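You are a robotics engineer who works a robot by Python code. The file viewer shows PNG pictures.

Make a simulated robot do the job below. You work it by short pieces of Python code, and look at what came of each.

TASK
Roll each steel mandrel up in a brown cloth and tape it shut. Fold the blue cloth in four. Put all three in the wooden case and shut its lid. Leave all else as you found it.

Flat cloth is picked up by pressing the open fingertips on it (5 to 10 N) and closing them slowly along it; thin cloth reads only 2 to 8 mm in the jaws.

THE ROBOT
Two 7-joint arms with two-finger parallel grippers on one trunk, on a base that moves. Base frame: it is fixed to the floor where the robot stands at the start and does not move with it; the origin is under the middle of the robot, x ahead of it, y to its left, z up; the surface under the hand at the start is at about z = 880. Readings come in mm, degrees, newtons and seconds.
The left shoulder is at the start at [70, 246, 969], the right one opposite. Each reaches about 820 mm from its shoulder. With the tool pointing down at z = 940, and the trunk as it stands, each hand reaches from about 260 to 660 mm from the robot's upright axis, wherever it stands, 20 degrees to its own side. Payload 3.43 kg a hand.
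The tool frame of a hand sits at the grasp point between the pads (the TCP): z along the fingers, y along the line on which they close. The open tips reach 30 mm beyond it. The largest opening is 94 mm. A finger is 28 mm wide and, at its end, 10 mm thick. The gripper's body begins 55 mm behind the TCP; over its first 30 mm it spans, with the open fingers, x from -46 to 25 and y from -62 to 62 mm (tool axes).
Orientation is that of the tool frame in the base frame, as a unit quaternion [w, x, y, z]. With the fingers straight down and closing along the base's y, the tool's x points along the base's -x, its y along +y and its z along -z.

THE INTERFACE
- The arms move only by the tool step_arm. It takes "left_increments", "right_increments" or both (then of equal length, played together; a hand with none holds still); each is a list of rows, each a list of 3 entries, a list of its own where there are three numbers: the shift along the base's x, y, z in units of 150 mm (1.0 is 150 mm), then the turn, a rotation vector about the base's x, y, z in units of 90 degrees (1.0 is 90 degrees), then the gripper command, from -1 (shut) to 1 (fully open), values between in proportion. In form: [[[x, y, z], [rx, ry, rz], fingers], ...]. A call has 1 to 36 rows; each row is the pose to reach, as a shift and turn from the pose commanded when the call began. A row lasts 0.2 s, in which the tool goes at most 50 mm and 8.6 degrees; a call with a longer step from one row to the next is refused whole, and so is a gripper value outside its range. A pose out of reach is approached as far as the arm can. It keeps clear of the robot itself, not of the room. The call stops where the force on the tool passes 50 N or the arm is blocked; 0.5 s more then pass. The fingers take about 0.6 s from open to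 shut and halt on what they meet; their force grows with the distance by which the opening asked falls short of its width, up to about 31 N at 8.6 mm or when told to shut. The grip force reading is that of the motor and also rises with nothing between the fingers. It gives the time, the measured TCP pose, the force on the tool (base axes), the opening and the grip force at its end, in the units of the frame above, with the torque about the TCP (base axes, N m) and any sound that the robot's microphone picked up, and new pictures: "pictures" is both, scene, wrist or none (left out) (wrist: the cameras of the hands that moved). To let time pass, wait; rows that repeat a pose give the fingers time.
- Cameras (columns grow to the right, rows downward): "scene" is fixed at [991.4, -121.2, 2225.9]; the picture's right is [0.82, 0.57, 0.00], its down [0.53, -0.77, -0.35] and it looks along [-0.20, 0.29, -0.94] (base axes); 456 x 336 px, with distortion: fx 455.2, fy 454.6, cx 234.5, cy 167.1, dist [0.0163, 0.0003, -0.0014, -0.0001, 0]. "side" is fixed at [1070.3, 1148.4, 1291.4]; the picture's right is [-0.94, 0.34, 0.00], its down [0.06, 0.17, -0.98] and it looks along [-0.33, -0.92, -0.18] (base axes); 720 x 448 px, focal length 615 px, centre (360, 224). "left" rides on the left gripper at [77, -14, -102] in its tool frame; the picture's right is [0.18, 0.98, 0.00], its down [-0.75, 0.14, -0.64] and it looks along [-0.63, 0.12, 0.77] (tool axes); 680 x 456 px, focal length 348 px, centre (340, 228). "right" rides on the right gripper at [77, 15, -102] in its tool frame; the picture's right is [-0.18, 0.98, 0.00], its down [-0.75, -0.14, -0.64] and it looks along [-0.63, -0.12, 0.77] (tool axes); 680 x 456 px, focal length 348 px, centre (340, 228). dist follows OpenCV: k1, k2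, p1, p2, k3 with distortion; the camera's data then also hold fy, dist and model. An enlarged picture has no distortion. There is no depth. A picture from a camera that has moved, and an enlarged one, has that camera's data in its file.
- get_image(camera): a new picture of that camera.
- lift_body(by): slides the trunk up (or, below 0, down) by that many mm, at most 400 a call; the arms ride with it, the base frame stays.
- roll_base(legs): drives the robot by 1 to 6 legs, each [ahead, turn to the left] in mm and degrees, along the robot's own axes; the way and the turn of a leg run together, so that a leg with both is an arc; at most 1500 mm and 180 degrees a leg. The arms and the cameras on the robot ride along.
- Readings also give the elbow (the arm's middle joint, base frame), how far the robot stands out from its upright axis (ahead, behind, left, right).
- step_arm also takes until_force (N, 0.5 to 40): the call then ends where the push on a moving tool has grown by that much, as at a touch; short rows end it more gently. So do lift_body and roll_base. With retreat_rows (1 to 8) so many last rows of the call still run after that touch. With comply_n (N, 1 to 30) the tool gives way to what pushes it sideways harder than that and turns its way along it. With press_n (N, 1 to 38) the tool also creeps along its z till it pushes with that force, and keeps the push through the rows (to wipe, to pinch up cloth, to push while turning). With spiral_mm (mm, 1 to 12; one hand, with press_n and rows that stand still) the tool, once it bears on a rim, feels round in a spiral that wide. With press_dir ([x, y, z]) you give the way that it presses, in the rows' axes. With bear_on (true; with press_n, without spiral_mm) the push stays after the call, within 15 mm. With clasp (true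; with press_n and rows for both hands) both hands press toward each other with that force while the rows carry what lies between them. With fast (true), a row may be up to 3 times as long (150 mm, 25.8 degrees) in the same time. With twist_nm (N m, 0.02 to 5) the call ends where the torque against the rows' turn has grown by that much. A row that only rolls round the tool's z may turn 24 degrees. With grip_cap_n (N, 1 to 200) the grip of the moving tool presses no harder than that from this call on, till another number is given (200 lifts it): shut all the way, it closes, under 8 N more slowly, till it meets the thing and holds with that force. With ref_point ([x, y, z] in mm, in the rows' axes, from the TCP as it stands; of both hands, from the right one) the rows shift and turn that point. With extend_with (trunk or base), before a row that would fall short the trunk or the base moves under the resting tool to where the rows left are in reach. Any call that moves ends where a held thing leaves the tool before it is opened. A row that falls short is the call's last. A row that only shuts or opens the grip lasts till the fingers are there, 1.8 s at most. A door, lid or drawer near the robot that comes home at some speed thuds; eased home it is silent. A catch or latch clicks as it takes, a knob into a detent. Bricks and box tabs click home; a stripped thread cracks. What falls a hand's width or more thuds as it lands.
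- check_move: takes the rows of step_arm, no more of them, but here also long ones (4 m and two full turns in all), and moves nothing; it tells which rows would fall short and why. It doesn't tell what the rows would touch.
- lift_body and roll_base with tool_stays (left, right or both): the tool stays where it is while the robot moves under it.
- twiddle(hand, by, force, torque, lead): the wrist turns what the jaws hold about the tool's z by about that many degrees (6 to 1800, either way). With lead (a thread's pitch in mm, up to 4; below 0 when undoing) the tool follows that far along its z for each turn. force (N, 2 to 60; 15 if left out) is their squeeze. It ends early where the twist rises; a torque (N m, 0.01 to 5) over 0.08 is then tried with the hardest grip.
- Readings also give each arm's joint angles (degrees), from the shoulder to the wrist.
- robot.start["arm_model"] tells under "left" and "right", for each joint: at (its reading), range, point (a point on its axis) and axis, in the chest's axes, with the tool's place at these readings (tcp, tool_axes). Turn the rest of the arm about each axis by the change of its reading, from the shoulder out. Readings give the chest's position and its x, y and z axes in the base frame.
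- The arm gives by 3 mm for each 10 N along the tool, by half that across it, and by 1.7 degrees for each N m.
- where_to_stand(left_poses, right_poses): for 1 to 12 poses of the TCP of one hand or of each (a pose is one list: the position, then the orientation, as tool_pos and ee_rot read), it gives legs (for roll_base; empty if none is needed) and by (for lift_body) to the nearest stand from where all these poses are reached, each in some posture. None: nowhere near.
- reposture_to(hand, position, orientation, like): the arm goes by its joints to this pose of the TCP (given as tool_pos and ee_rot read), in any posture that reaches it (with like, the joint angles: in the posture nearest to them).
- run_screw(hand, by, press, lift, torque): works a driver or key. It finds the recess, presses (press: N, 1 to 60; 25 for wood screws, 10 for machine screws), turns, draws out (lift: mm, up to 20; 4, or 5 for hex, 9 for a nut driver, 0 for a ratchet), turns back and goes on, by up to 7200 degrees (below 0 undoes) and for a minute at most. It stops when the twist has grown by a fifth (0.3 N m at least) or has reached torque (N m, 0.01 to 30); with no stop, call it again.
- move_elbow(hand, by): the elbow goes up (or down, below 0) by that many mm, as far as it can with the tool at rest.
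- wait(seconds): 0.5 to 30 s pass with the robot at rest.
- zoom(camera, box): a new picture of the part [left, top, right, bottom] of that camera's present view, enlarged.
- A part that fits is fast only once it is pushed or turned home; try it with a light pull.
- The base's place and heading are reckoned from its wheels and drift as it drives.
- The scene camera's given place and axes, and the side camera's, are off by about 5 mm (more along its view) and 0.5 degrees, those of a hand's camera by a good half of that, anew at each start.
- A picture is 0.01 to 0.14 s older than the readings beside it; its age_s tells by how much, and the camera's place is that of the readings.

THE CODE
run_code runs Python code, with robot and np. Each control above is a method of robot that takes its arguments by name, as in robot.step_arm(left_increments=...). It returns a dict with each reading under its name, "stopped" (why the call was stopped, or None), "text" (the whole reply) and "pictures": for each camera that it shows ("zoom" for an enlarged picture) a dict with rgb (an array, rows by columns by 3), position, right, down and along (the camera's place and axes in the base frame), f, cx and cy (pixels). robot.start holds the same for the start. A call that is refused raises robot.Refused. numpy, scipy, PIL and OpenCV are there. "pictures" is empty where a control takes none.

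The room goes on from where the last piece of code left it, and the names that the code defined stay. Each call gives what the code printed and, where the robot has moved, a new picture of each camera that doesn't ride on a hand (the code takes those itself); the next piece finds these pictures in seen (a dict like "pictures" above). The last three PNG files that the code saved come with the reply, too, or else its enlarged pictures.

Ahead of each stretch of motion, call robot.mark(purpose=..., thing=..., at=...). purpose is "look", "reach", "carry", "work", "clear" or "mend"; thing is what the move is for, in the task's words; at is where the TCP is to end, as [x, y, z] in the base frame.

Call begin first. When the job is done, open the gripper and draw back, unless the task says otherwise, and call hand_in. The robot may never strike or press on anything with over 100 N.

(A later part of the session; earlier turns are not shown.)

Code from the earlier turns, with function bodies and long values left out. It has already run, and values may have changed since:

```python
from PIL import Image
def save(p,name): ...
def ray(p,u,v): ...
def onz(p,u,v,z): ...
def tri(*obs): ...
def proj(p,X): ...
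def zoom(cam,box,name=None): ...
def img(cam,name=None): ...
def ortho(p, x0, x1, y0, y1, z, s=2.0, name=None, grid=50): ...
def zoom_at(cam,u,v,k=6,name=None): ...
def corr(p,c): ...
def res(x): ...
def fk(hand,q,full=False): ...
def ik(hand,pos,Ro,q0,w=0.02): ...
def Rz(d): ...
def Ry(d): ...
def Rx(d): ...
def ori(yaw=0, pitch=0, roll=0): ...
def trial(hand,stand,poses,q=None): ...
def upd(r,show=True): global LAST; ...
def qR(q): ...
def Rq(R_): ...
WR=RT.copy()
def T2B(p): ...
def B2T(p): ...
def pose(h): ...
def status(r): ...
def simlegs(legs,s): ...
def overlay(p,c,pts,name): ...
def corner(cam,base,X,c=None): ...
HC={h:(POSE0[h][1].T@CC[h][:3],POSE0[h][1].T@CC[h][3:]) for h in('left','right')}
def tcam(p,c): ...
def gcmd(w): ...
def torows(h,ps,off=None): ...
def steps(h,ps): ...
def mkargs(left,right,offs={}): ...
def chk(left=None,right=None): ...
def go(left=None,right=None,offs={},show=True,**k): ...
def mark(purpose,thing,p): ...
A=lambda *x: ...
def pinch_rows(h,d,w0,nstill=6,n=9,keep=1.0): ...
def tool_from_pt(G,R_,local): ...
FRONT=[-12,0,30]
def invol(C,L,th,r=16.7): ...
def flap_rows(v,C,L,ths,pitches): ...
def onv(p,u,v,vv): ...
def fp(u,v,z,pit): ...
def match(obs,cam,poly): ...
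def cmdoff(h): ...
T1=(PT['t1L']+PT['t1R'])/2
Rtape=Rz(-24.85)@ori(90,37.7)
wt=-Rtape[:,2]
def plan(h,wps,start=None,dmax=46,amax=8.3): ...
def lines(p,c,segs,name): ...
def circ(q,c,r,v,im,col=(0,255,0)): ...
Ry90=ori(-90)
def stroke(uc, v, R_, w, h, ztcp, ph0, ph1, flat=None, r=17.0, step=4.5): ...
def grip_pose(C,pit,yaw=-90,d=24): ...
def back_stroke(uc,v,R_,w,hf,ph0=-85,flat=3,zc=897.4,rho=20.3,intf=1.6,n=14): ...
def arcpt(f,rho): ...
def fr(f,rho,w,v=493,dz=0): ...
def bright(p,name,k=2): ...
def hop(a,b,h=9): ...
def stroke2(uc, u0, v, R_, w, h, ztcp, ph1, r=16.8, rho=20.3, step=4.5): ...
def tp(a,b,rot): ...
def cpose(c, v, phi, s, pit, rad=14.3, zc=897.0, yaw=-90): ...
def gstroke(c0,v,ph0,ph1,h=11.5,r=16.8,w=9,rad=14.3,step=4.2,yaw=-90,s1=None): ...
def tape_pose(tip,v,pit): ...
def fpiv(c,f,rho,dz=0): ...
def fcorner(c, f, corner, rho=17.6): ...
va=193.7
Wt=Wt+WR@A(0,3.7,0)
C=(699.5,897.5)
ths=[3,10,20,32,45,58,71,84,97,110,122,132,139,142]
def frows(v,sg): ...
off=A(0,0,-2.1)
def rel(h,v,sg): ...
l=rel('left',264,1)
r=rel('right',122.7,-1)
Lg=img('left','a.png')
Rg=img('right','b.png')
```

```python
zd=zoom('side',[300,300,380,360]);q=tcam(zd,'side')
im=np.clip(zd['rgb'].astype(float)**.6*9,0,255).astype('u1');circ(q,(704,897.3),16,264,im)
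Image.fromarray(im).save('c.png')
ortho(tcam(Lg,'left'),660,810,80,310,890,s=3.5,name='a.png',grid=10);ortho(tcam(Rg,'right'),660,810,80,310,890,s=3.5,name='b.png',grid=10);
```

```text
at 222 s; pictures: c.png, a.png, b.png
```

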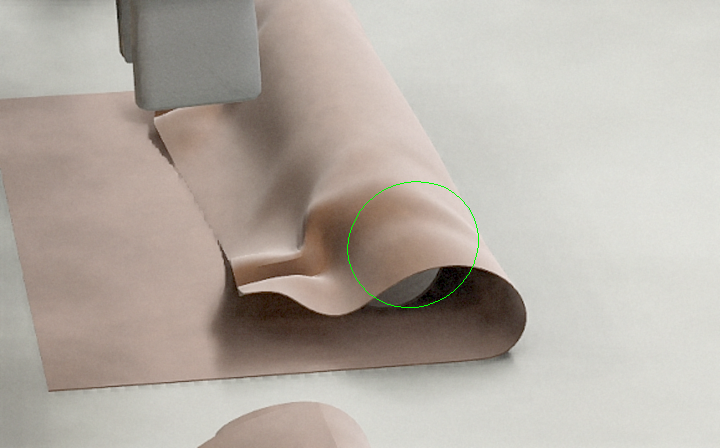

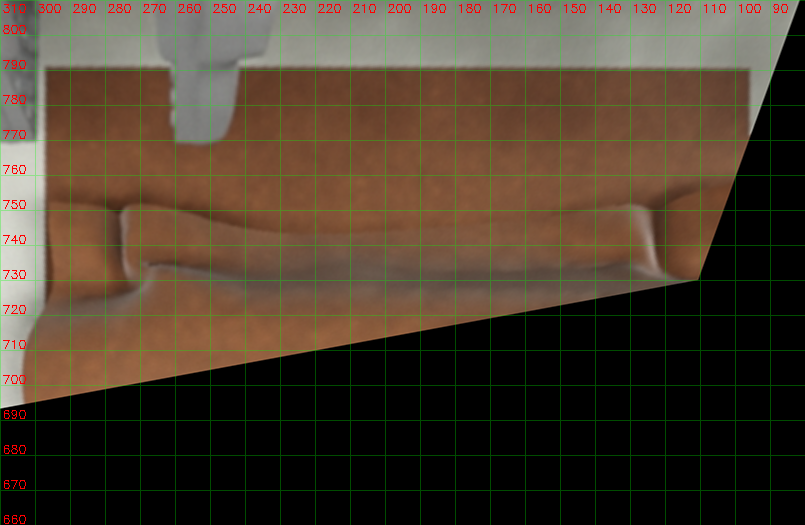

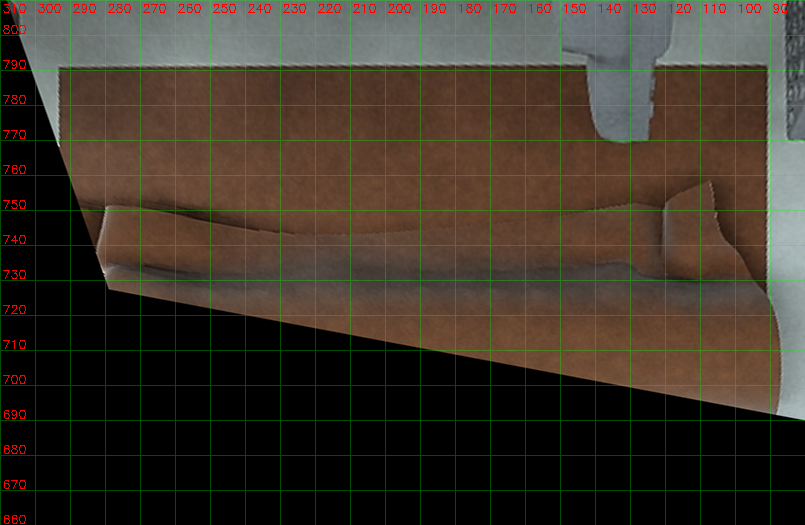

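```python
uc=710;vm=191;w=46
def wipe(f,rho,dz=0):
    corner=7 if f<0 else (3 if f>0 else 5);f=np.radians(f)
    return (A(uc+rho*np.sin(f)-corner-w/2,vm,897+rho*np.cos(f)-3+30+dz),Ry90,w)
a=wipe(-75,21.5)
l=plan('left',[(A(680,215,972),ori(-62),40,9),(a[0]+[-14,0,14],Ry90,w,5),(a[0]+[-7,0,-1],Ry90,w,2)])
l+=[a]+[wipe(f,21.2) for f in(-55,-35,-15,0,15)]+[wipe(f,21.7) for f in(35,55,75,90)]+[wipe(90,21.5,-4)]
zt=l[-1][0][2]
l+=[(A(uc-1.5,vm,zt),Ry90,41),(A(uc,vm,zt),Ry90,37),(A(uc,vm,zt),Ry90,0),(A(uc,vm,zt),Ry90,0)]
gT1=T1+16*wt+1.3*Rtape[:,1]
r=plan('right',[(A(690,20,1050),Rz(-12)@ori(50,18),25,7),(gT1+45*wt,Rtape,25,8)])
chk(l,r)
mark('work','brown cloth',l[-1][0])
go(l,r)
Lg=img('left','b.png')
zd=zoom('side',[280,290,400,370],'c.png')
zs=zoom('scene',[160,180,250,275]);bright(zs,'a.png')
```

```text
left 32 rows, max step (np.float64(13.2), 8.2)
right 15 rows, max step (np.float64(26.7), 8.3)
every row is in reach
t 229.0 stopped: None
  left [709.9 191.  919.8] z [0.01, 0.0, -1.0] y [1.0, 0.0, 0.01] F [-1.2  0.7 -0.4] w 33.3 g 30.5 q [120, -12, 63, 64, -21, -92, 4]
  right [ 638.9  -50.3 1052.8] z [0.56, -0.25, -0.79] y [-0.72, 0.33, -0.61] F [ 0.4 -1.6 -3. ] w 25.7 g 0.0 q [144, 91, 71, 134, -59, -122, 14]
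   left_mean force [-1.04, 0.92, -0.36]
   right_mean force [0.13, -1.68, -3.0]
   left joints allow a turn about the tool's z of [220.0, -60.0]
   right joints allow a turn about the tool's z of [150.0, -180.0]
at 229 s; pictures: scene, side, b.png, c.png, a.png
```

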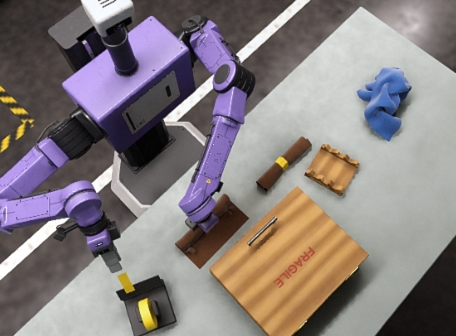

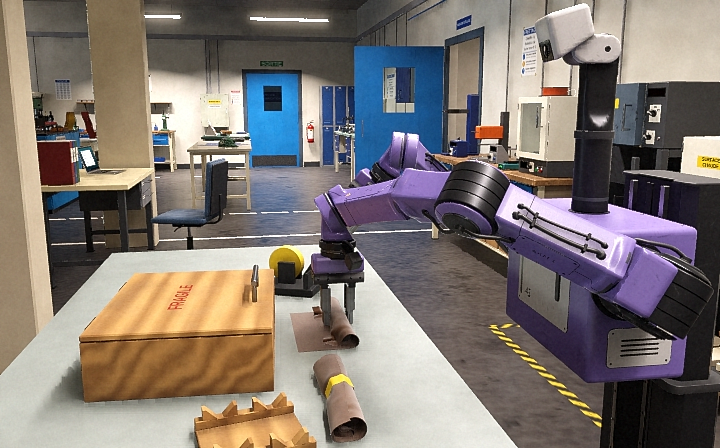

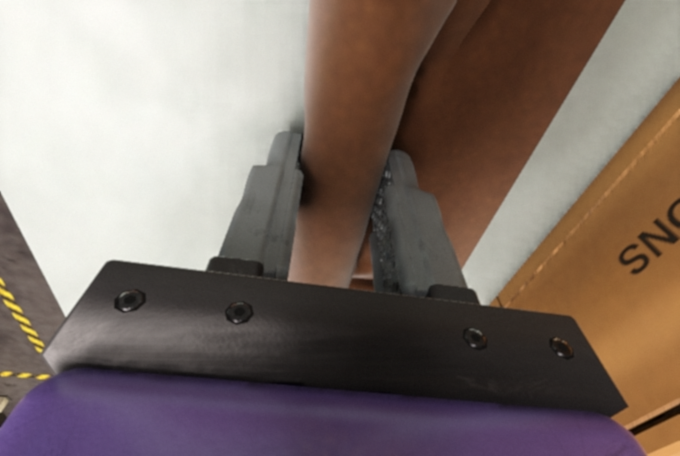

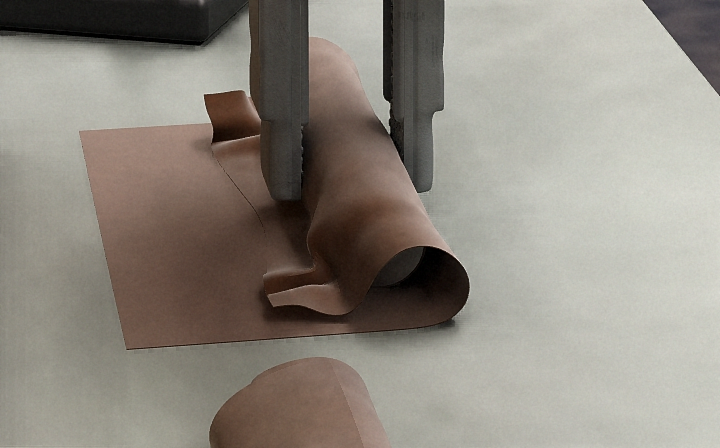

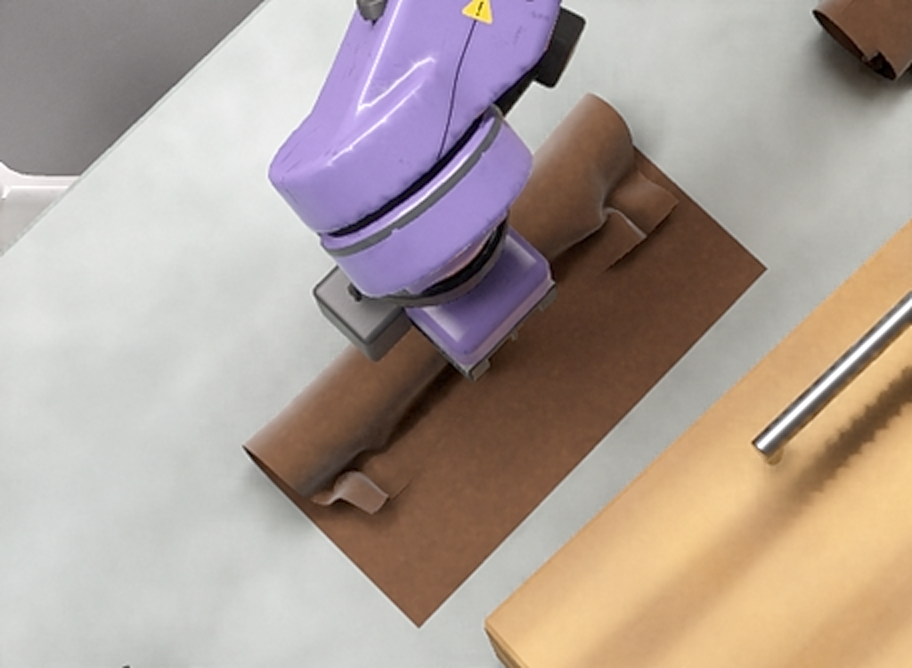

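```python
d=22.6
l=plan('left',[grip_pose((700,205,918),-8,d=d)+(0,4),grip_pose((662,272,936),-36,d=d)+(0,8)])
chk(l)
mark('work','steel mandrel in brown cloth',l[-1][0])
go(l)
Lg=img('left','b.png')
zd=zoom('side',[310,280,440,370],'c.png')
zs=zoom('scene',[165,145,255,240]);bright(zs,'a.png')
```

```text
left 12 rows, max step (np.float64(12.6), 4.7)
every row is in reach
t 232.7 stopped: None
  left [675.4 271.8 954.2] z [-0.59, 0.0, -0.81] y [0.81, 0.0, -0.59] F [-1.3 -0.2 -9.4] w 33.3 g 31.0 q [114, -2, 64, 60, 19, -127, 11]
  right [ 639.8  -50.4 1052.4] z [0.55, -0.25, -0.79] y [-0.72, 0.33, -0.61] F [ 0.4 -1.3 -2.7] w 25.7 g 0.0 q [144, 91, 71, 134, -58, -122, 14]
   left joints allow a turn about the tool's z of [230.0, -150.0]
at 233 s; pictures: scene, side, b.png, c.png, a.png
```

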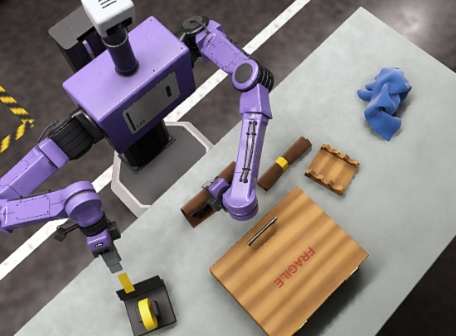

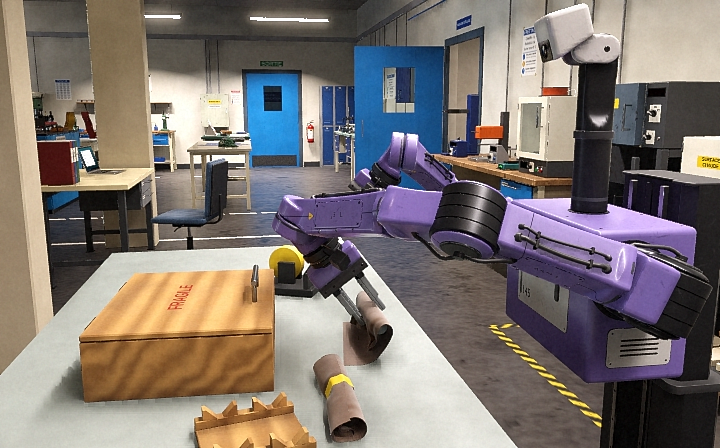

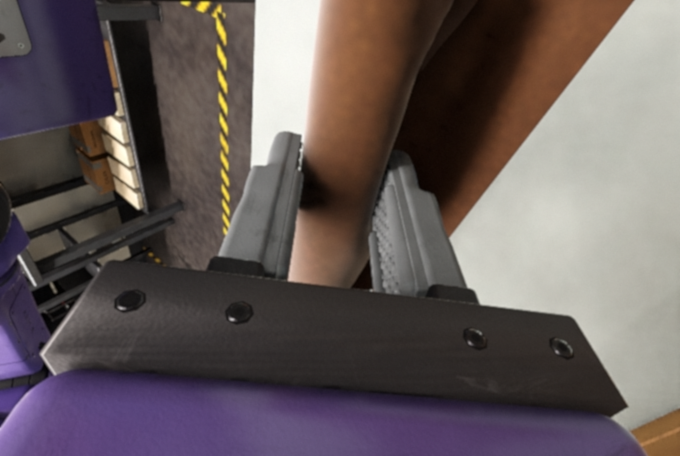

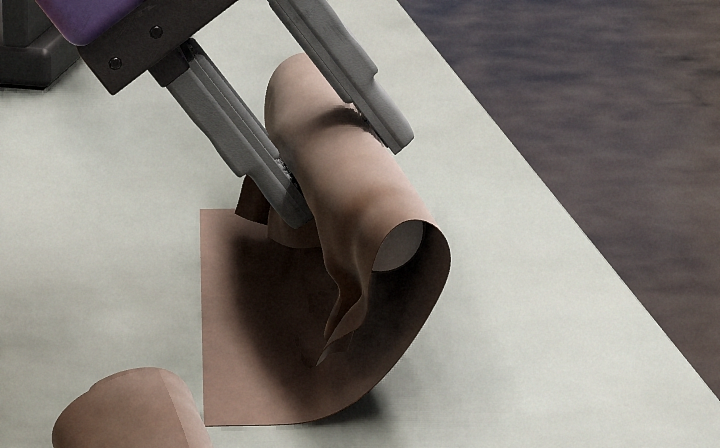

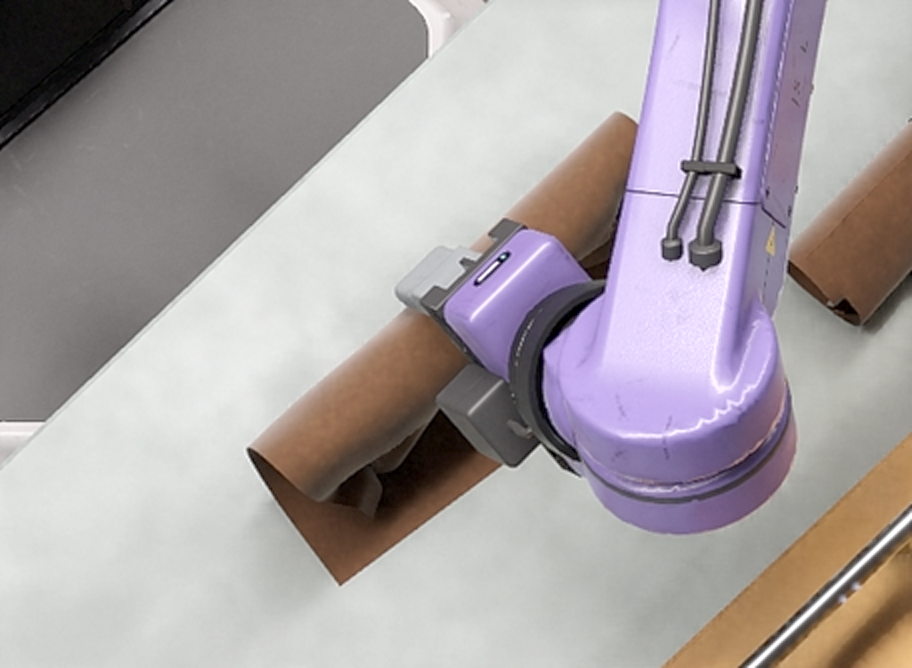

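```python
q=tcam(zd,'side');print(onz(q,205,425,881),onz(q,200,210,881),onv(q,318,367,365))
l=plan('left',[grip_pose((625,272,932),-62,d=d)+(0,5)])
chk(l+plan('left',[grip_pose((628,272,910),-60,d=d)+(0,4),grip_pose((625,272,901),-22,d=d)+(0,6)],start=l[-1]))
go(l)
Lg=img('left','b.png')
zd=zoom('side',[330,285,450,370],'c.png');bright(zd,'c.png',1.2)
zs=zoom('scene',[155,140,245,235]);bright(zs,'a.png')
```

```text
[726.6 368.3 881. ] [695.9 161.4 881. ] [688.  365.  896.9]
left 16 rows, max step (np.float64(9.6), 7.9)
every row is in reach
t 237.4 stopped: None
  left [646.  272.6 943. ] z [-0.88, -0.01, -0.47] y [0.47, -0.0, -0.88] F [-0.6  0.  -8.4] w 33.7 g 30.7 q [105, -6, 60, 52, 55, -152, 31]
  right [ 639.8  -50.4 1052.4] z [0.55, -0.25, -0.79] y [-0.72, 0.33, -0.61] F [ 0.6 -1.1 -2.4] w 25.7 g 0.1 q [144, 91, 71, 134, -59, -122, 14]
   left joints allow a turn about the tool's z of [220.0, -150.0]
at 237 s; pictures: scene, side, b.png, c.png, a.png
```

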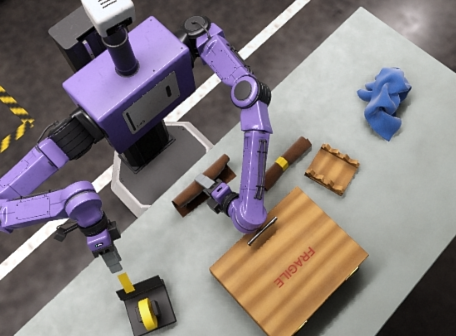

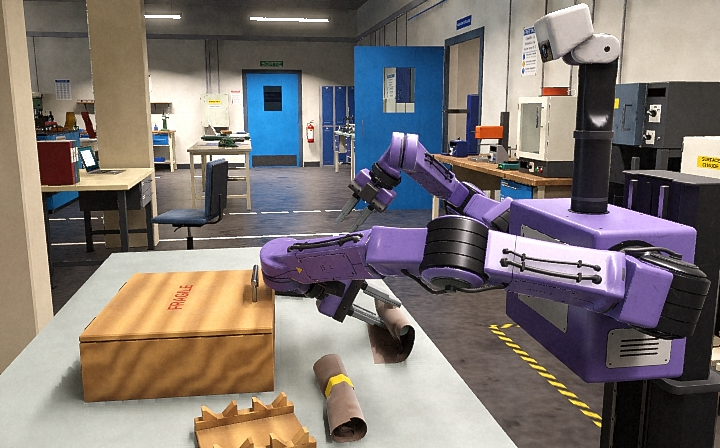

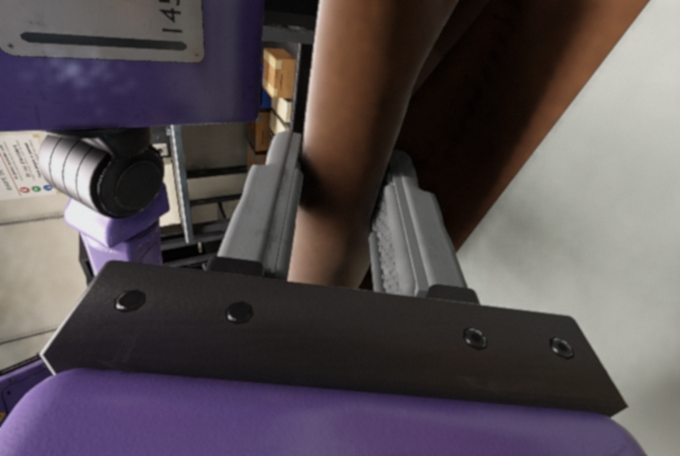

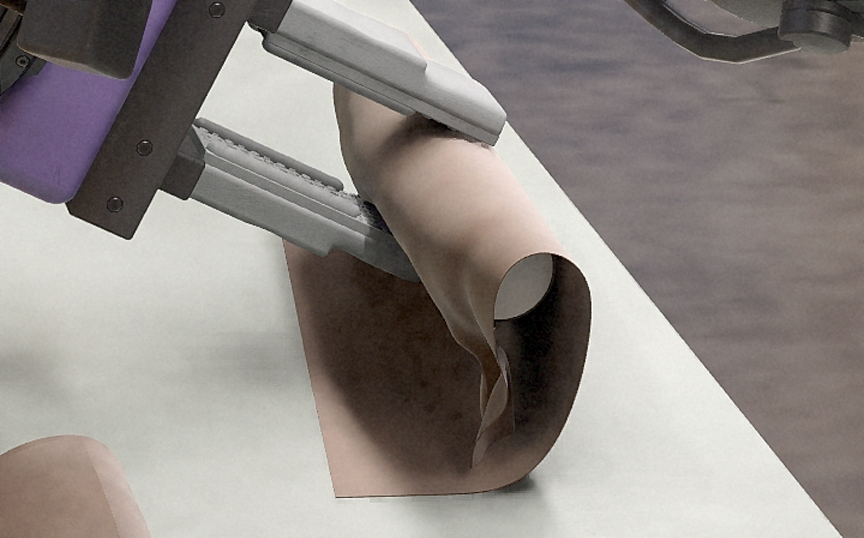

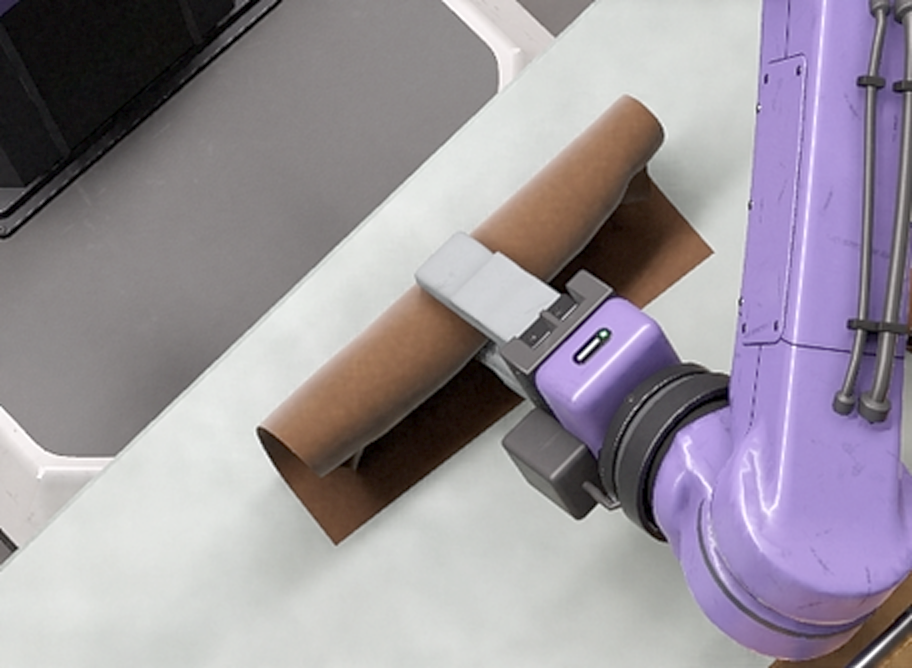

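```python
l=plan('left',[grip_pose((593,272,933),-61,d=d)+(0,4),grip_pose((600,272,918),-57,d=d)+(0,3),grip_pose((612,272,908),-46,d=d)+(0,4),grip_pose((620,272,902),-26,d=d)+(0,4)])
chk(l)
for p_,R_,w_ in l:
    wr=p_-R_[:,2]*190;print(round(np.hypot(wr[0]-836,wr[2]-980)),end=' ')
go(l)
Lg=img('left','b.png')
zd=zoom('side',[340,300,450,375],'c.png');bright(zd,'c.png',1.2)
zs=zoom('scene',[155,140,245,235]);bright(zs,'a.png')
```

```text
left 15 rows, max step (np.float64(11.4), 6.7)
every row is in reach
59 66 75 80 80 78 79 82 87 94 104 120 141 159 167 t 241.0 stopped: None
  left [628.6 271.8 922.1] z [-0.44, -0.0, -0.9] y [0.9, -0.0, -0.44] F [-1.2  0.2 -9.2] w 33.3 g 31.4 q [119, 4, 65, 83, -1, -102, 6]
  right [ 639.8  -50.4 1052.4] z [0.55, -0.25, -0.79] y [-0.72, 0.33, -0.61] F [ 0.4 -1.3 -2.5] w 25.7 g 0.1 q [144, 91, 71, 134, -58, -122, 14]
   left joints allow a turn about the tool's z of [240.0, -130.0]
at 241 s; pictures: scene, side, b.png, c.png, a.png
```

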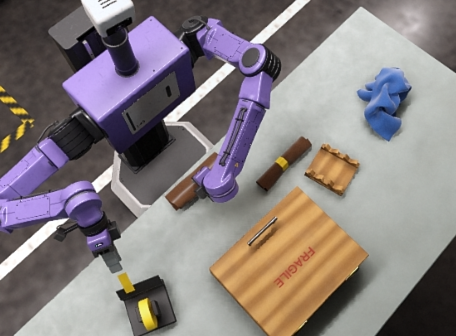

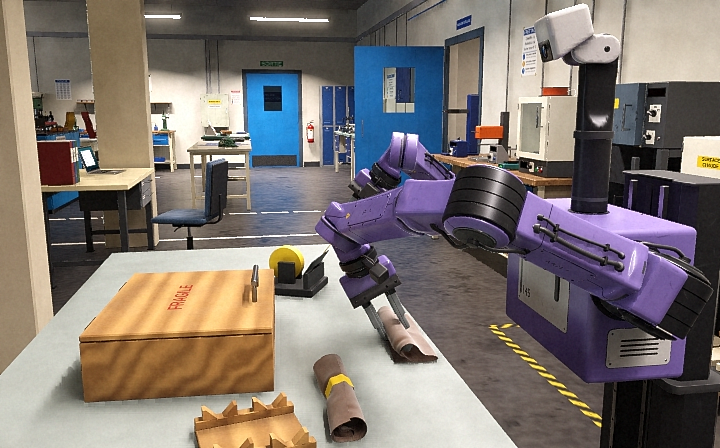

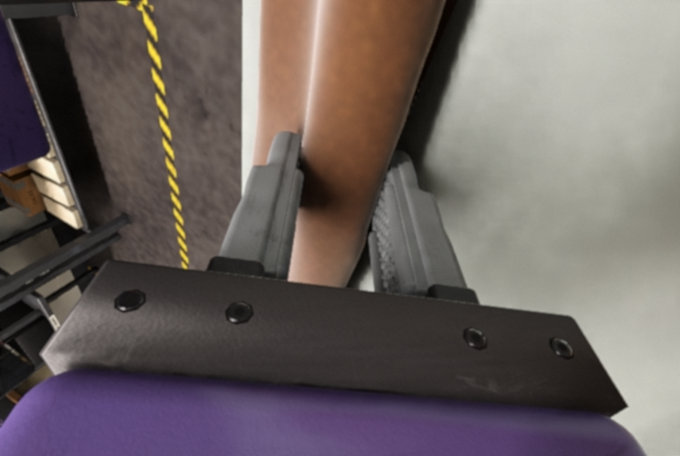

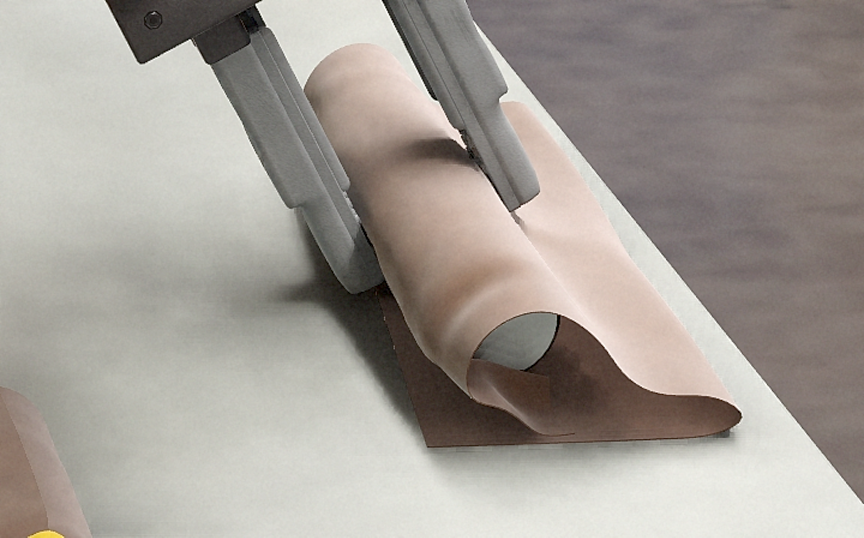

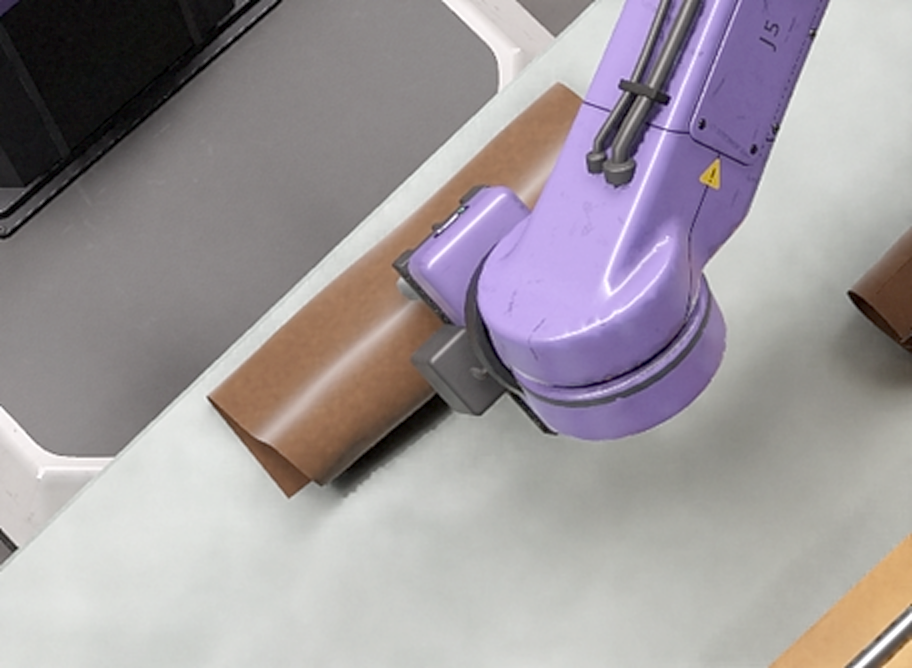

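```python
q=tcam(zd,'side');print('tail L corner',onz(q,427/1.2,447/1.2,881),'loop',onv(q,741/1.2,416/1.2,372))
l=plan('left',[grip_pose((607,272,901.5),-26,d=d)+(0,3),grip_pose((605,272,895.5),-26,d=d)+(0,3)])
mark('mend','brown cloth',grip_pose((668,272,897),-26,d=d)[0])
go(l)
p,R_=pose('left')
go(plan('left',[(p+[63,0,0],R_,0,8)]))
zd=zoom('side',[315,300,440,375],'c.png');bright(zd,'c.png',1.2)
zs=zoom('scene',[165,145,255,240]);bright(zs,'a.png')
```

```text
tail L corner [642.4 371.8 881. ] loop [566.8 372.  882.8]
t 242.8 stopped: None
  left [615.6 272.2 920.4] z [-0.44, -0.0, -0.9] y [0.9, 0.0, -0.44] F [0.7 0.1 2.8] w 33.3 g 31.5 q [120, 5, 65, 86, -2, -99, 6]
  right [ 639.1  -50.1 1052.8] z [0.56, -0.25, -0.79] y [-0.72, 0.33, -0.61] F [ 0.4 -1.4 -2.4] w 25.7 g 0.0 q [144, 91, 71, 134, -59, -122, 14]
   left joints allow a turn about the tool's z of [240.0, -130.0]
t 244.8 stopped: None
  left [675.9 271.7 920.3] z [-0.44, -0.0, -0.9] y [0.9, 0.0, -0.44] F [-4.2  0.6  4.2] w 33.3 g 30.9 q [115, 1, 64, 70, 2, -110, 4]
  right [ 638.3  -50.2 1053. ] z [0.56, -0.25, -0.79] y [-0.72, 0.33, -0.61] F [ 0.9 -1.5 -2.5] w 25.7 g 0.0 q [144, 91, 71, 134, -59, -122, 14]
   left joints allow a turn about the tool's z of [230.0, -140.0]
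at 245 s; pictures: scene, side, c.png, a.png
```

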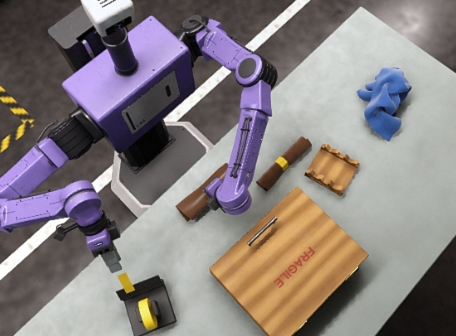

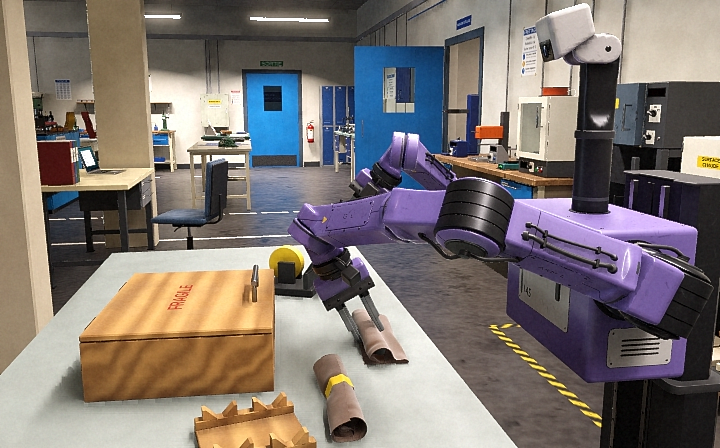

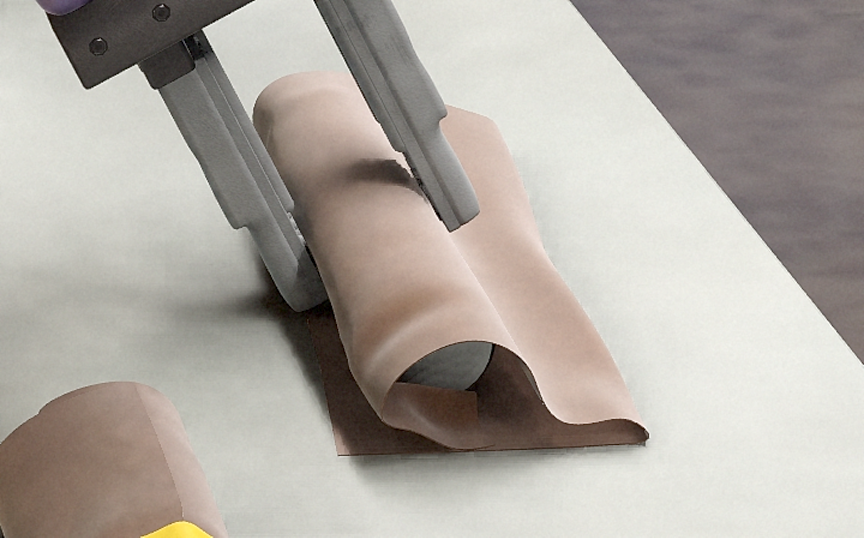

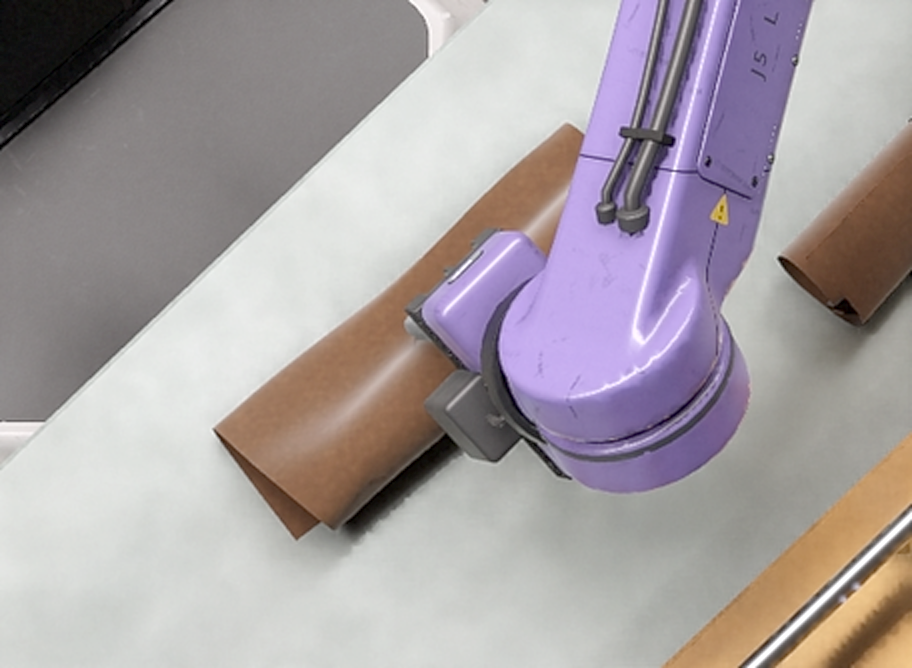

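```python
q=tcam(zd,'side');print('tail L corner',onz(q,337/1.2,455/1.2,881),'loop',onv(q,648/1.2,437/1.2,372))
l=plan('left',[grip_pose((667,272,906),-23,d=d)+(0,3),grip_pose((632,272,905.5),-20,d=d)+(0,7)])
go(l)
zd=zoom('side',[325,300,450,375],'c.png');bright(zd,'c.png',1.2)
zs=zoom('scene',[160,145,250,240]);bright(zs,'a.png')
```

```text
tail L corner [693.8 370.7 881. ] loop [617.7 372.  880.1]
t 247.2 stopped: None
  left [641.5 272.5 922.7] z [-0.34, 0.0, -0.94] y [0.94, 0.01, -0.34] F [-0.2  0.4 -9.3] w 33.3 g 30.8 q [122, 4, 64, 84, -6, -98, 5]
  right [ 639.8  -50.3 1052.5] z [0.55, -0.25, -0.79] y [-0.72, 0.33, -0.61] F [ 0.6 -1.4 -2.7] w 25.7 g 0.0 q [144, 91, 71, 134, -59, -122, 14]
   left joints allow a turn about the tool's z of [240.0, -130.0]
at 247 s; pictures: scene, side, c.png, a.png
```

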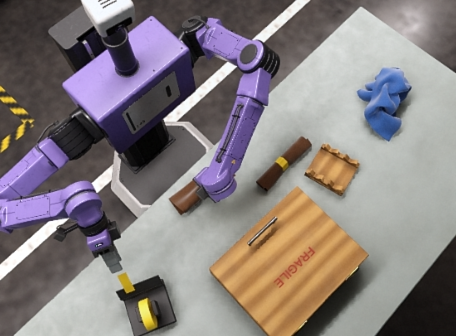

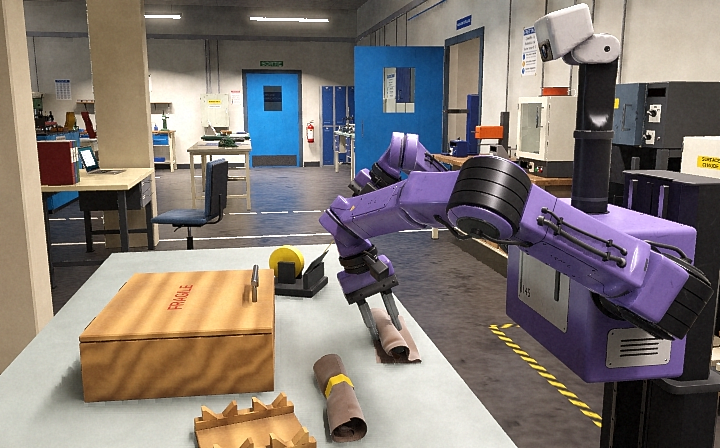

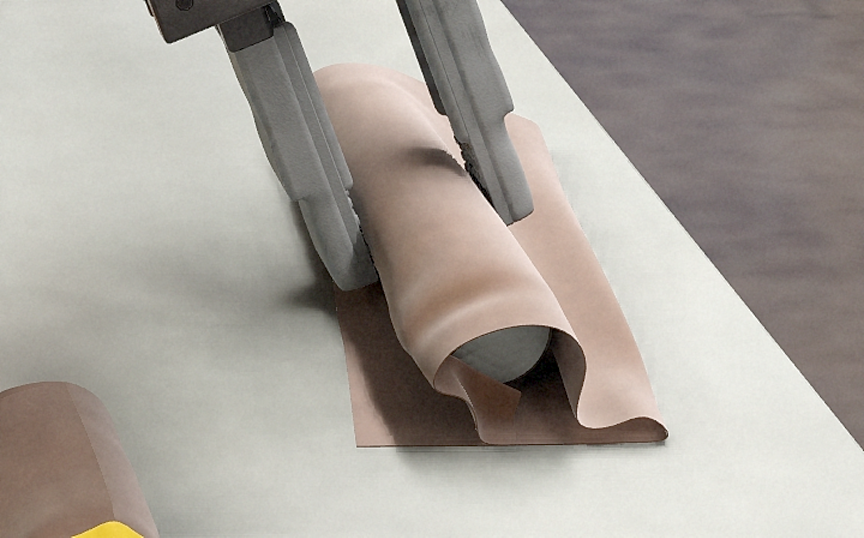

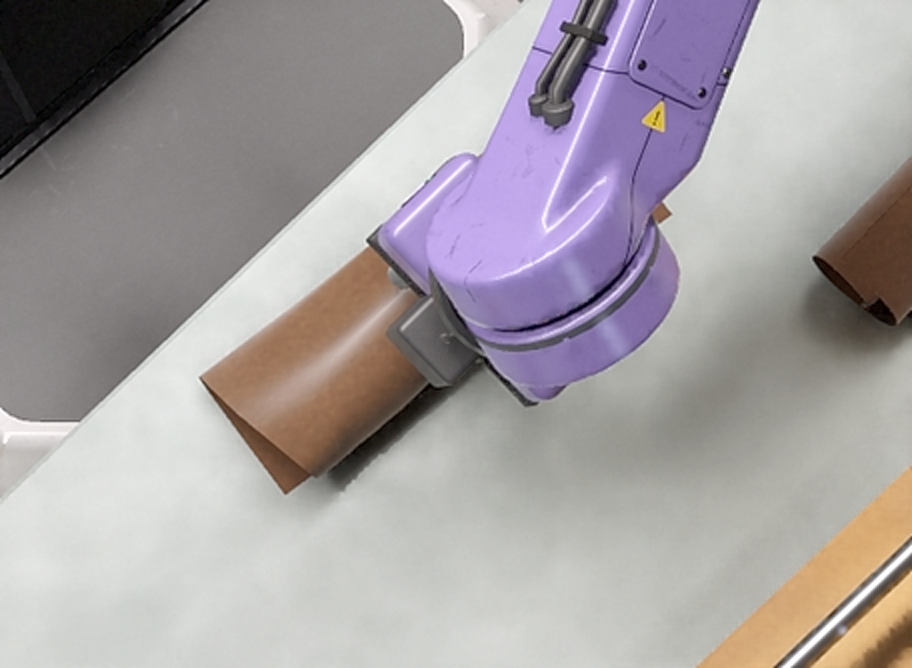

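```python
l=plan('left',[grip_pose((630,272,915),-45,d=d)+(0,5),grip_pose((606,272,912),-45,d=d)+(0,5)])
chk(l)
go(l)
zd=zoom('side',[335,295,460,375],'c.png');bright(zd,'c.png',1.2)
zs=zoom('scene',[150,140,240,235]);bright(zs,'a.png')
```

```text
left 10 rows, max step (np.float64(7.2), 7.5)
every row is in reach
t 249.6 stopped: None
  left [622.1 271.6 927.5] z [-0.7, 0.0, -0.71] y [0.71, 0.0, -0.7] F [-0.9 -0.2 -9.3] w 33.3 g 30.8 q [112, 1, 64, 72, 20, -120, 11]
  right [ 639.6  -50.3 1052.5] z [0.56, -0.25, -0.79] y [-0.72, 0.33, -0.61] F [ 0.5 -1.1 -3.3] w 25.7 g 0.1 q [144, 91, 71, 134, -58, -122, 14]
   left joints allow a turn about the tool's z of [240.0, -140.0]
at 250 s; pictures: scene, side, c.png, a.png
```

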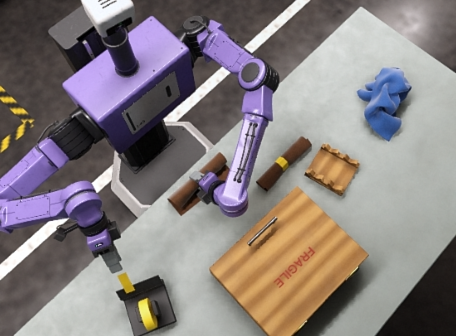

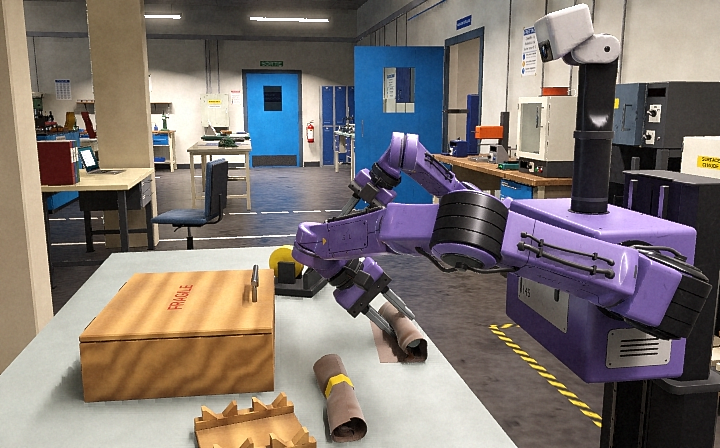

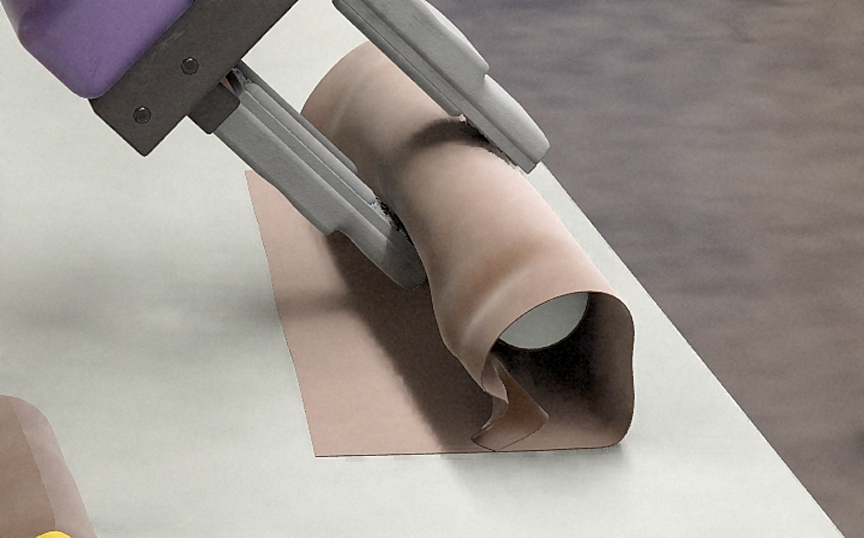

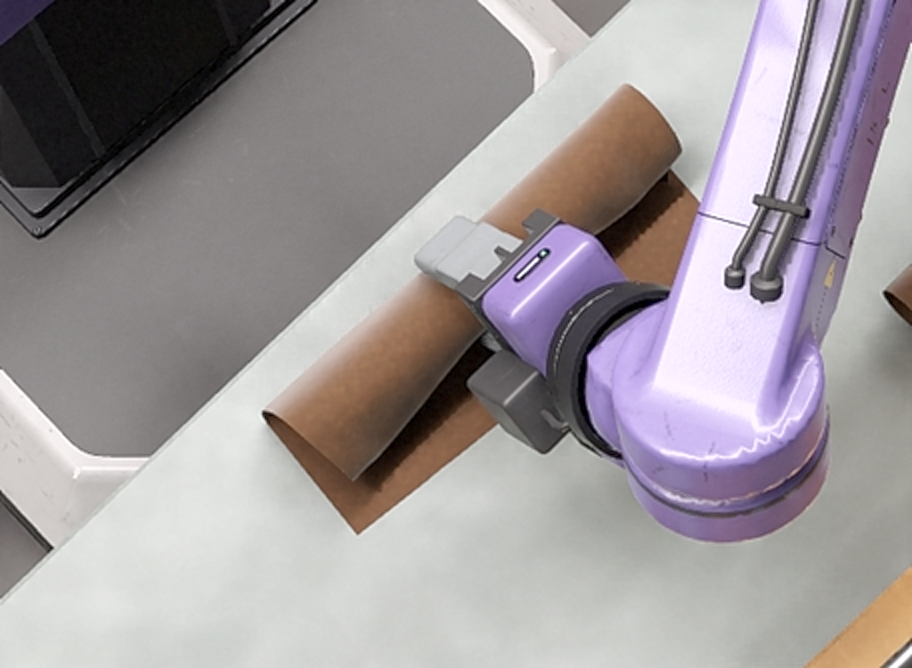

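```python
l=plan('left',[grip_pose((589,272,908.5),-39,d=d)+(0,4),grip_pose((576,272,903.5),-27,d=d)+(0,4),grip_pose((568,272,901),-19,d=d)+(0,3)])
chk(l)
go(l)
zd=zoom('side',[345,300,470,375],'c.png');bright(zd,'c.png',1.2)
zs=zoom('scene',[145,135,235,230]);bright(zs,'a.png');Lg=img('left','b.png')
```

```text
left 11 rows, max step (np.float64(6.2), 3.3)
every row is in reach
t 254.2 stopped: None
  left [574.9 272.1 922.3] z [-0.33, 0.0, -0.94] y [0.94, -0.01, -0.33] F [-1.   0.8 -9.1] w 33.3 g 30.9 q [126, 8, 66, 99, -10, -89, 9]
  right [ 639.4  -50.3 1052.5] z [0.56, -0.25, -0.79] y [-0.72, 0.33, -0.61] F [ 1.  -1.7 -3.4] w 25.7 g 0.1 q [144, 91, 71, 134, -59, -122, 14]
   left joints allow a turn about the tool's z of [250.0, -150.0]
at 254 s; pictures: scene, side, c.png, a.png, b.png
```

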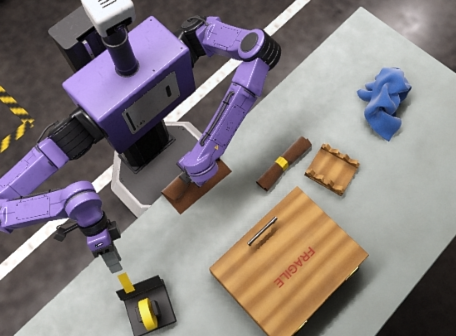

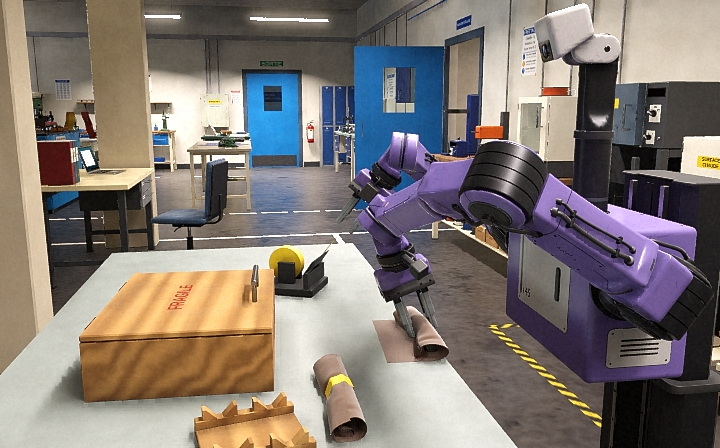

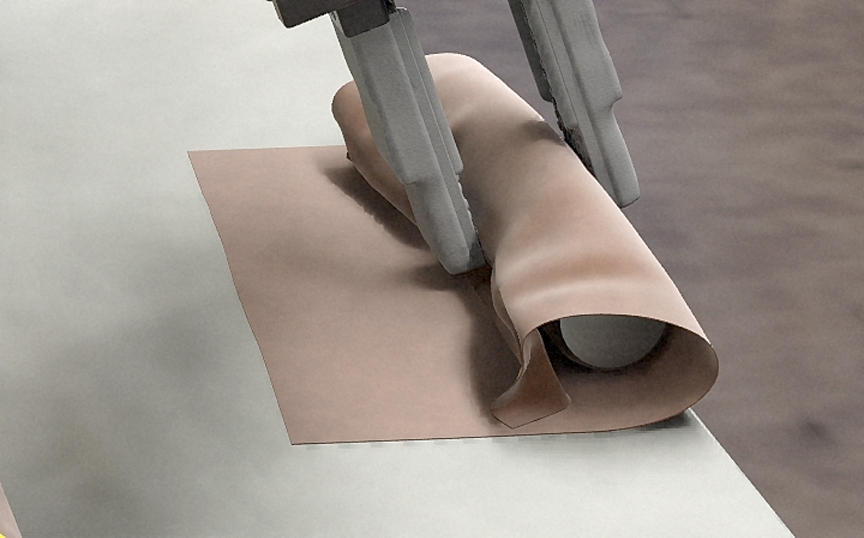

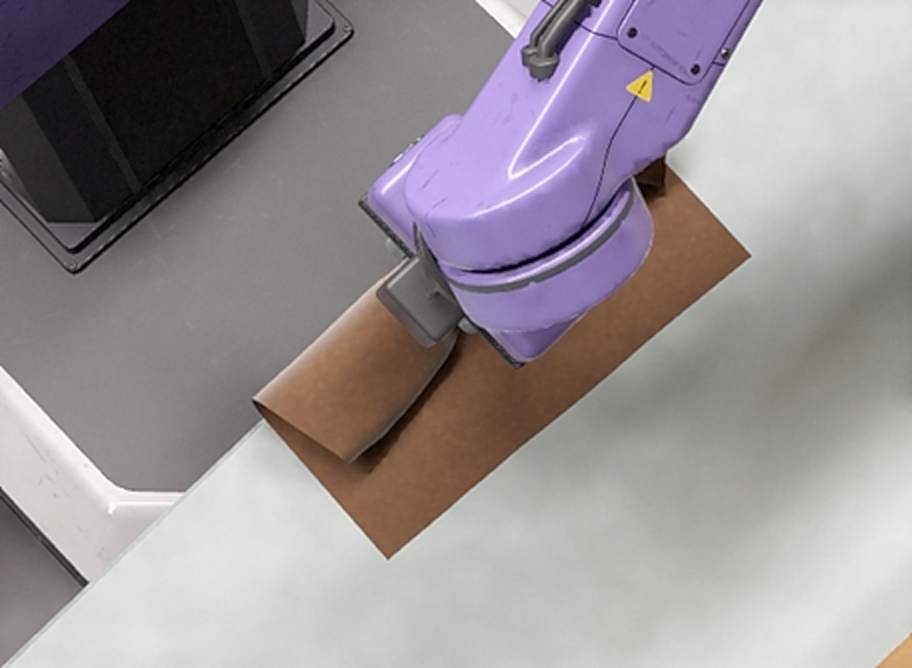

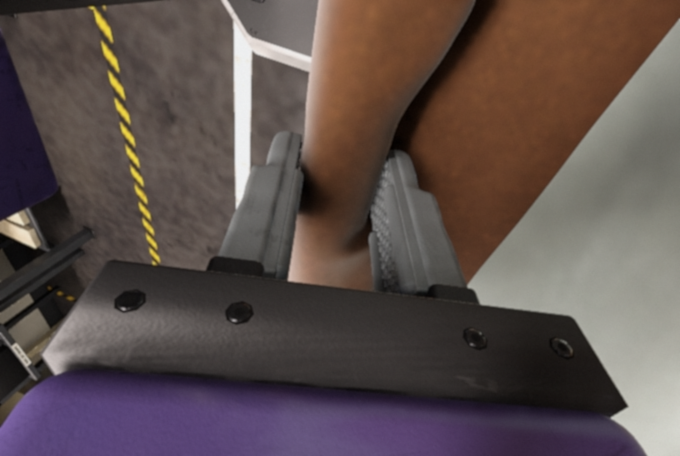

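```python
l=plan('left',[grip_pose((573,272,898.5),-19,d=d)+(0,2),grip_pose((575,272,894.3),-19,d=d)+(0,2),grip_pose((603,272,894.5),-19,d=d)+(0,5)])
mark('carry','steel mandrel in brown cloth',l[-1][0])
go(l)
zd=zoom('side',[335,300,460,375],'c.png');bright(zd,'c.png',1.2)
zs=zoom('scene',[150,140,240,235]);bright(zs,'a.png');Lg=img('left','b.png')
```

```text
t 256.3 stopped: None
  left [608.8 272.  921.2] z [-0.33, -0.0, -0.94] y [0.94, 0.0, -0.33] F [-4.   0.9  3.7] w 33.3 g 30.8 q [124, 6, 65, 92, -8, -92, 7]
  right [ 638.4  -50.1 1052.9] z [0.56, -0.25, -0.79] y [-0.72, 0.33, -0.61] F [ 0.9 -1.5 -3. ] w 25.7 g 0.1 q [144, 91, 71, 134, -59, -122, 14]
   left joints allow a turn about the tool's z of [240.0, -140.0]
at 256 s; pictures: scene, side, c.png, a.png, b.png
```

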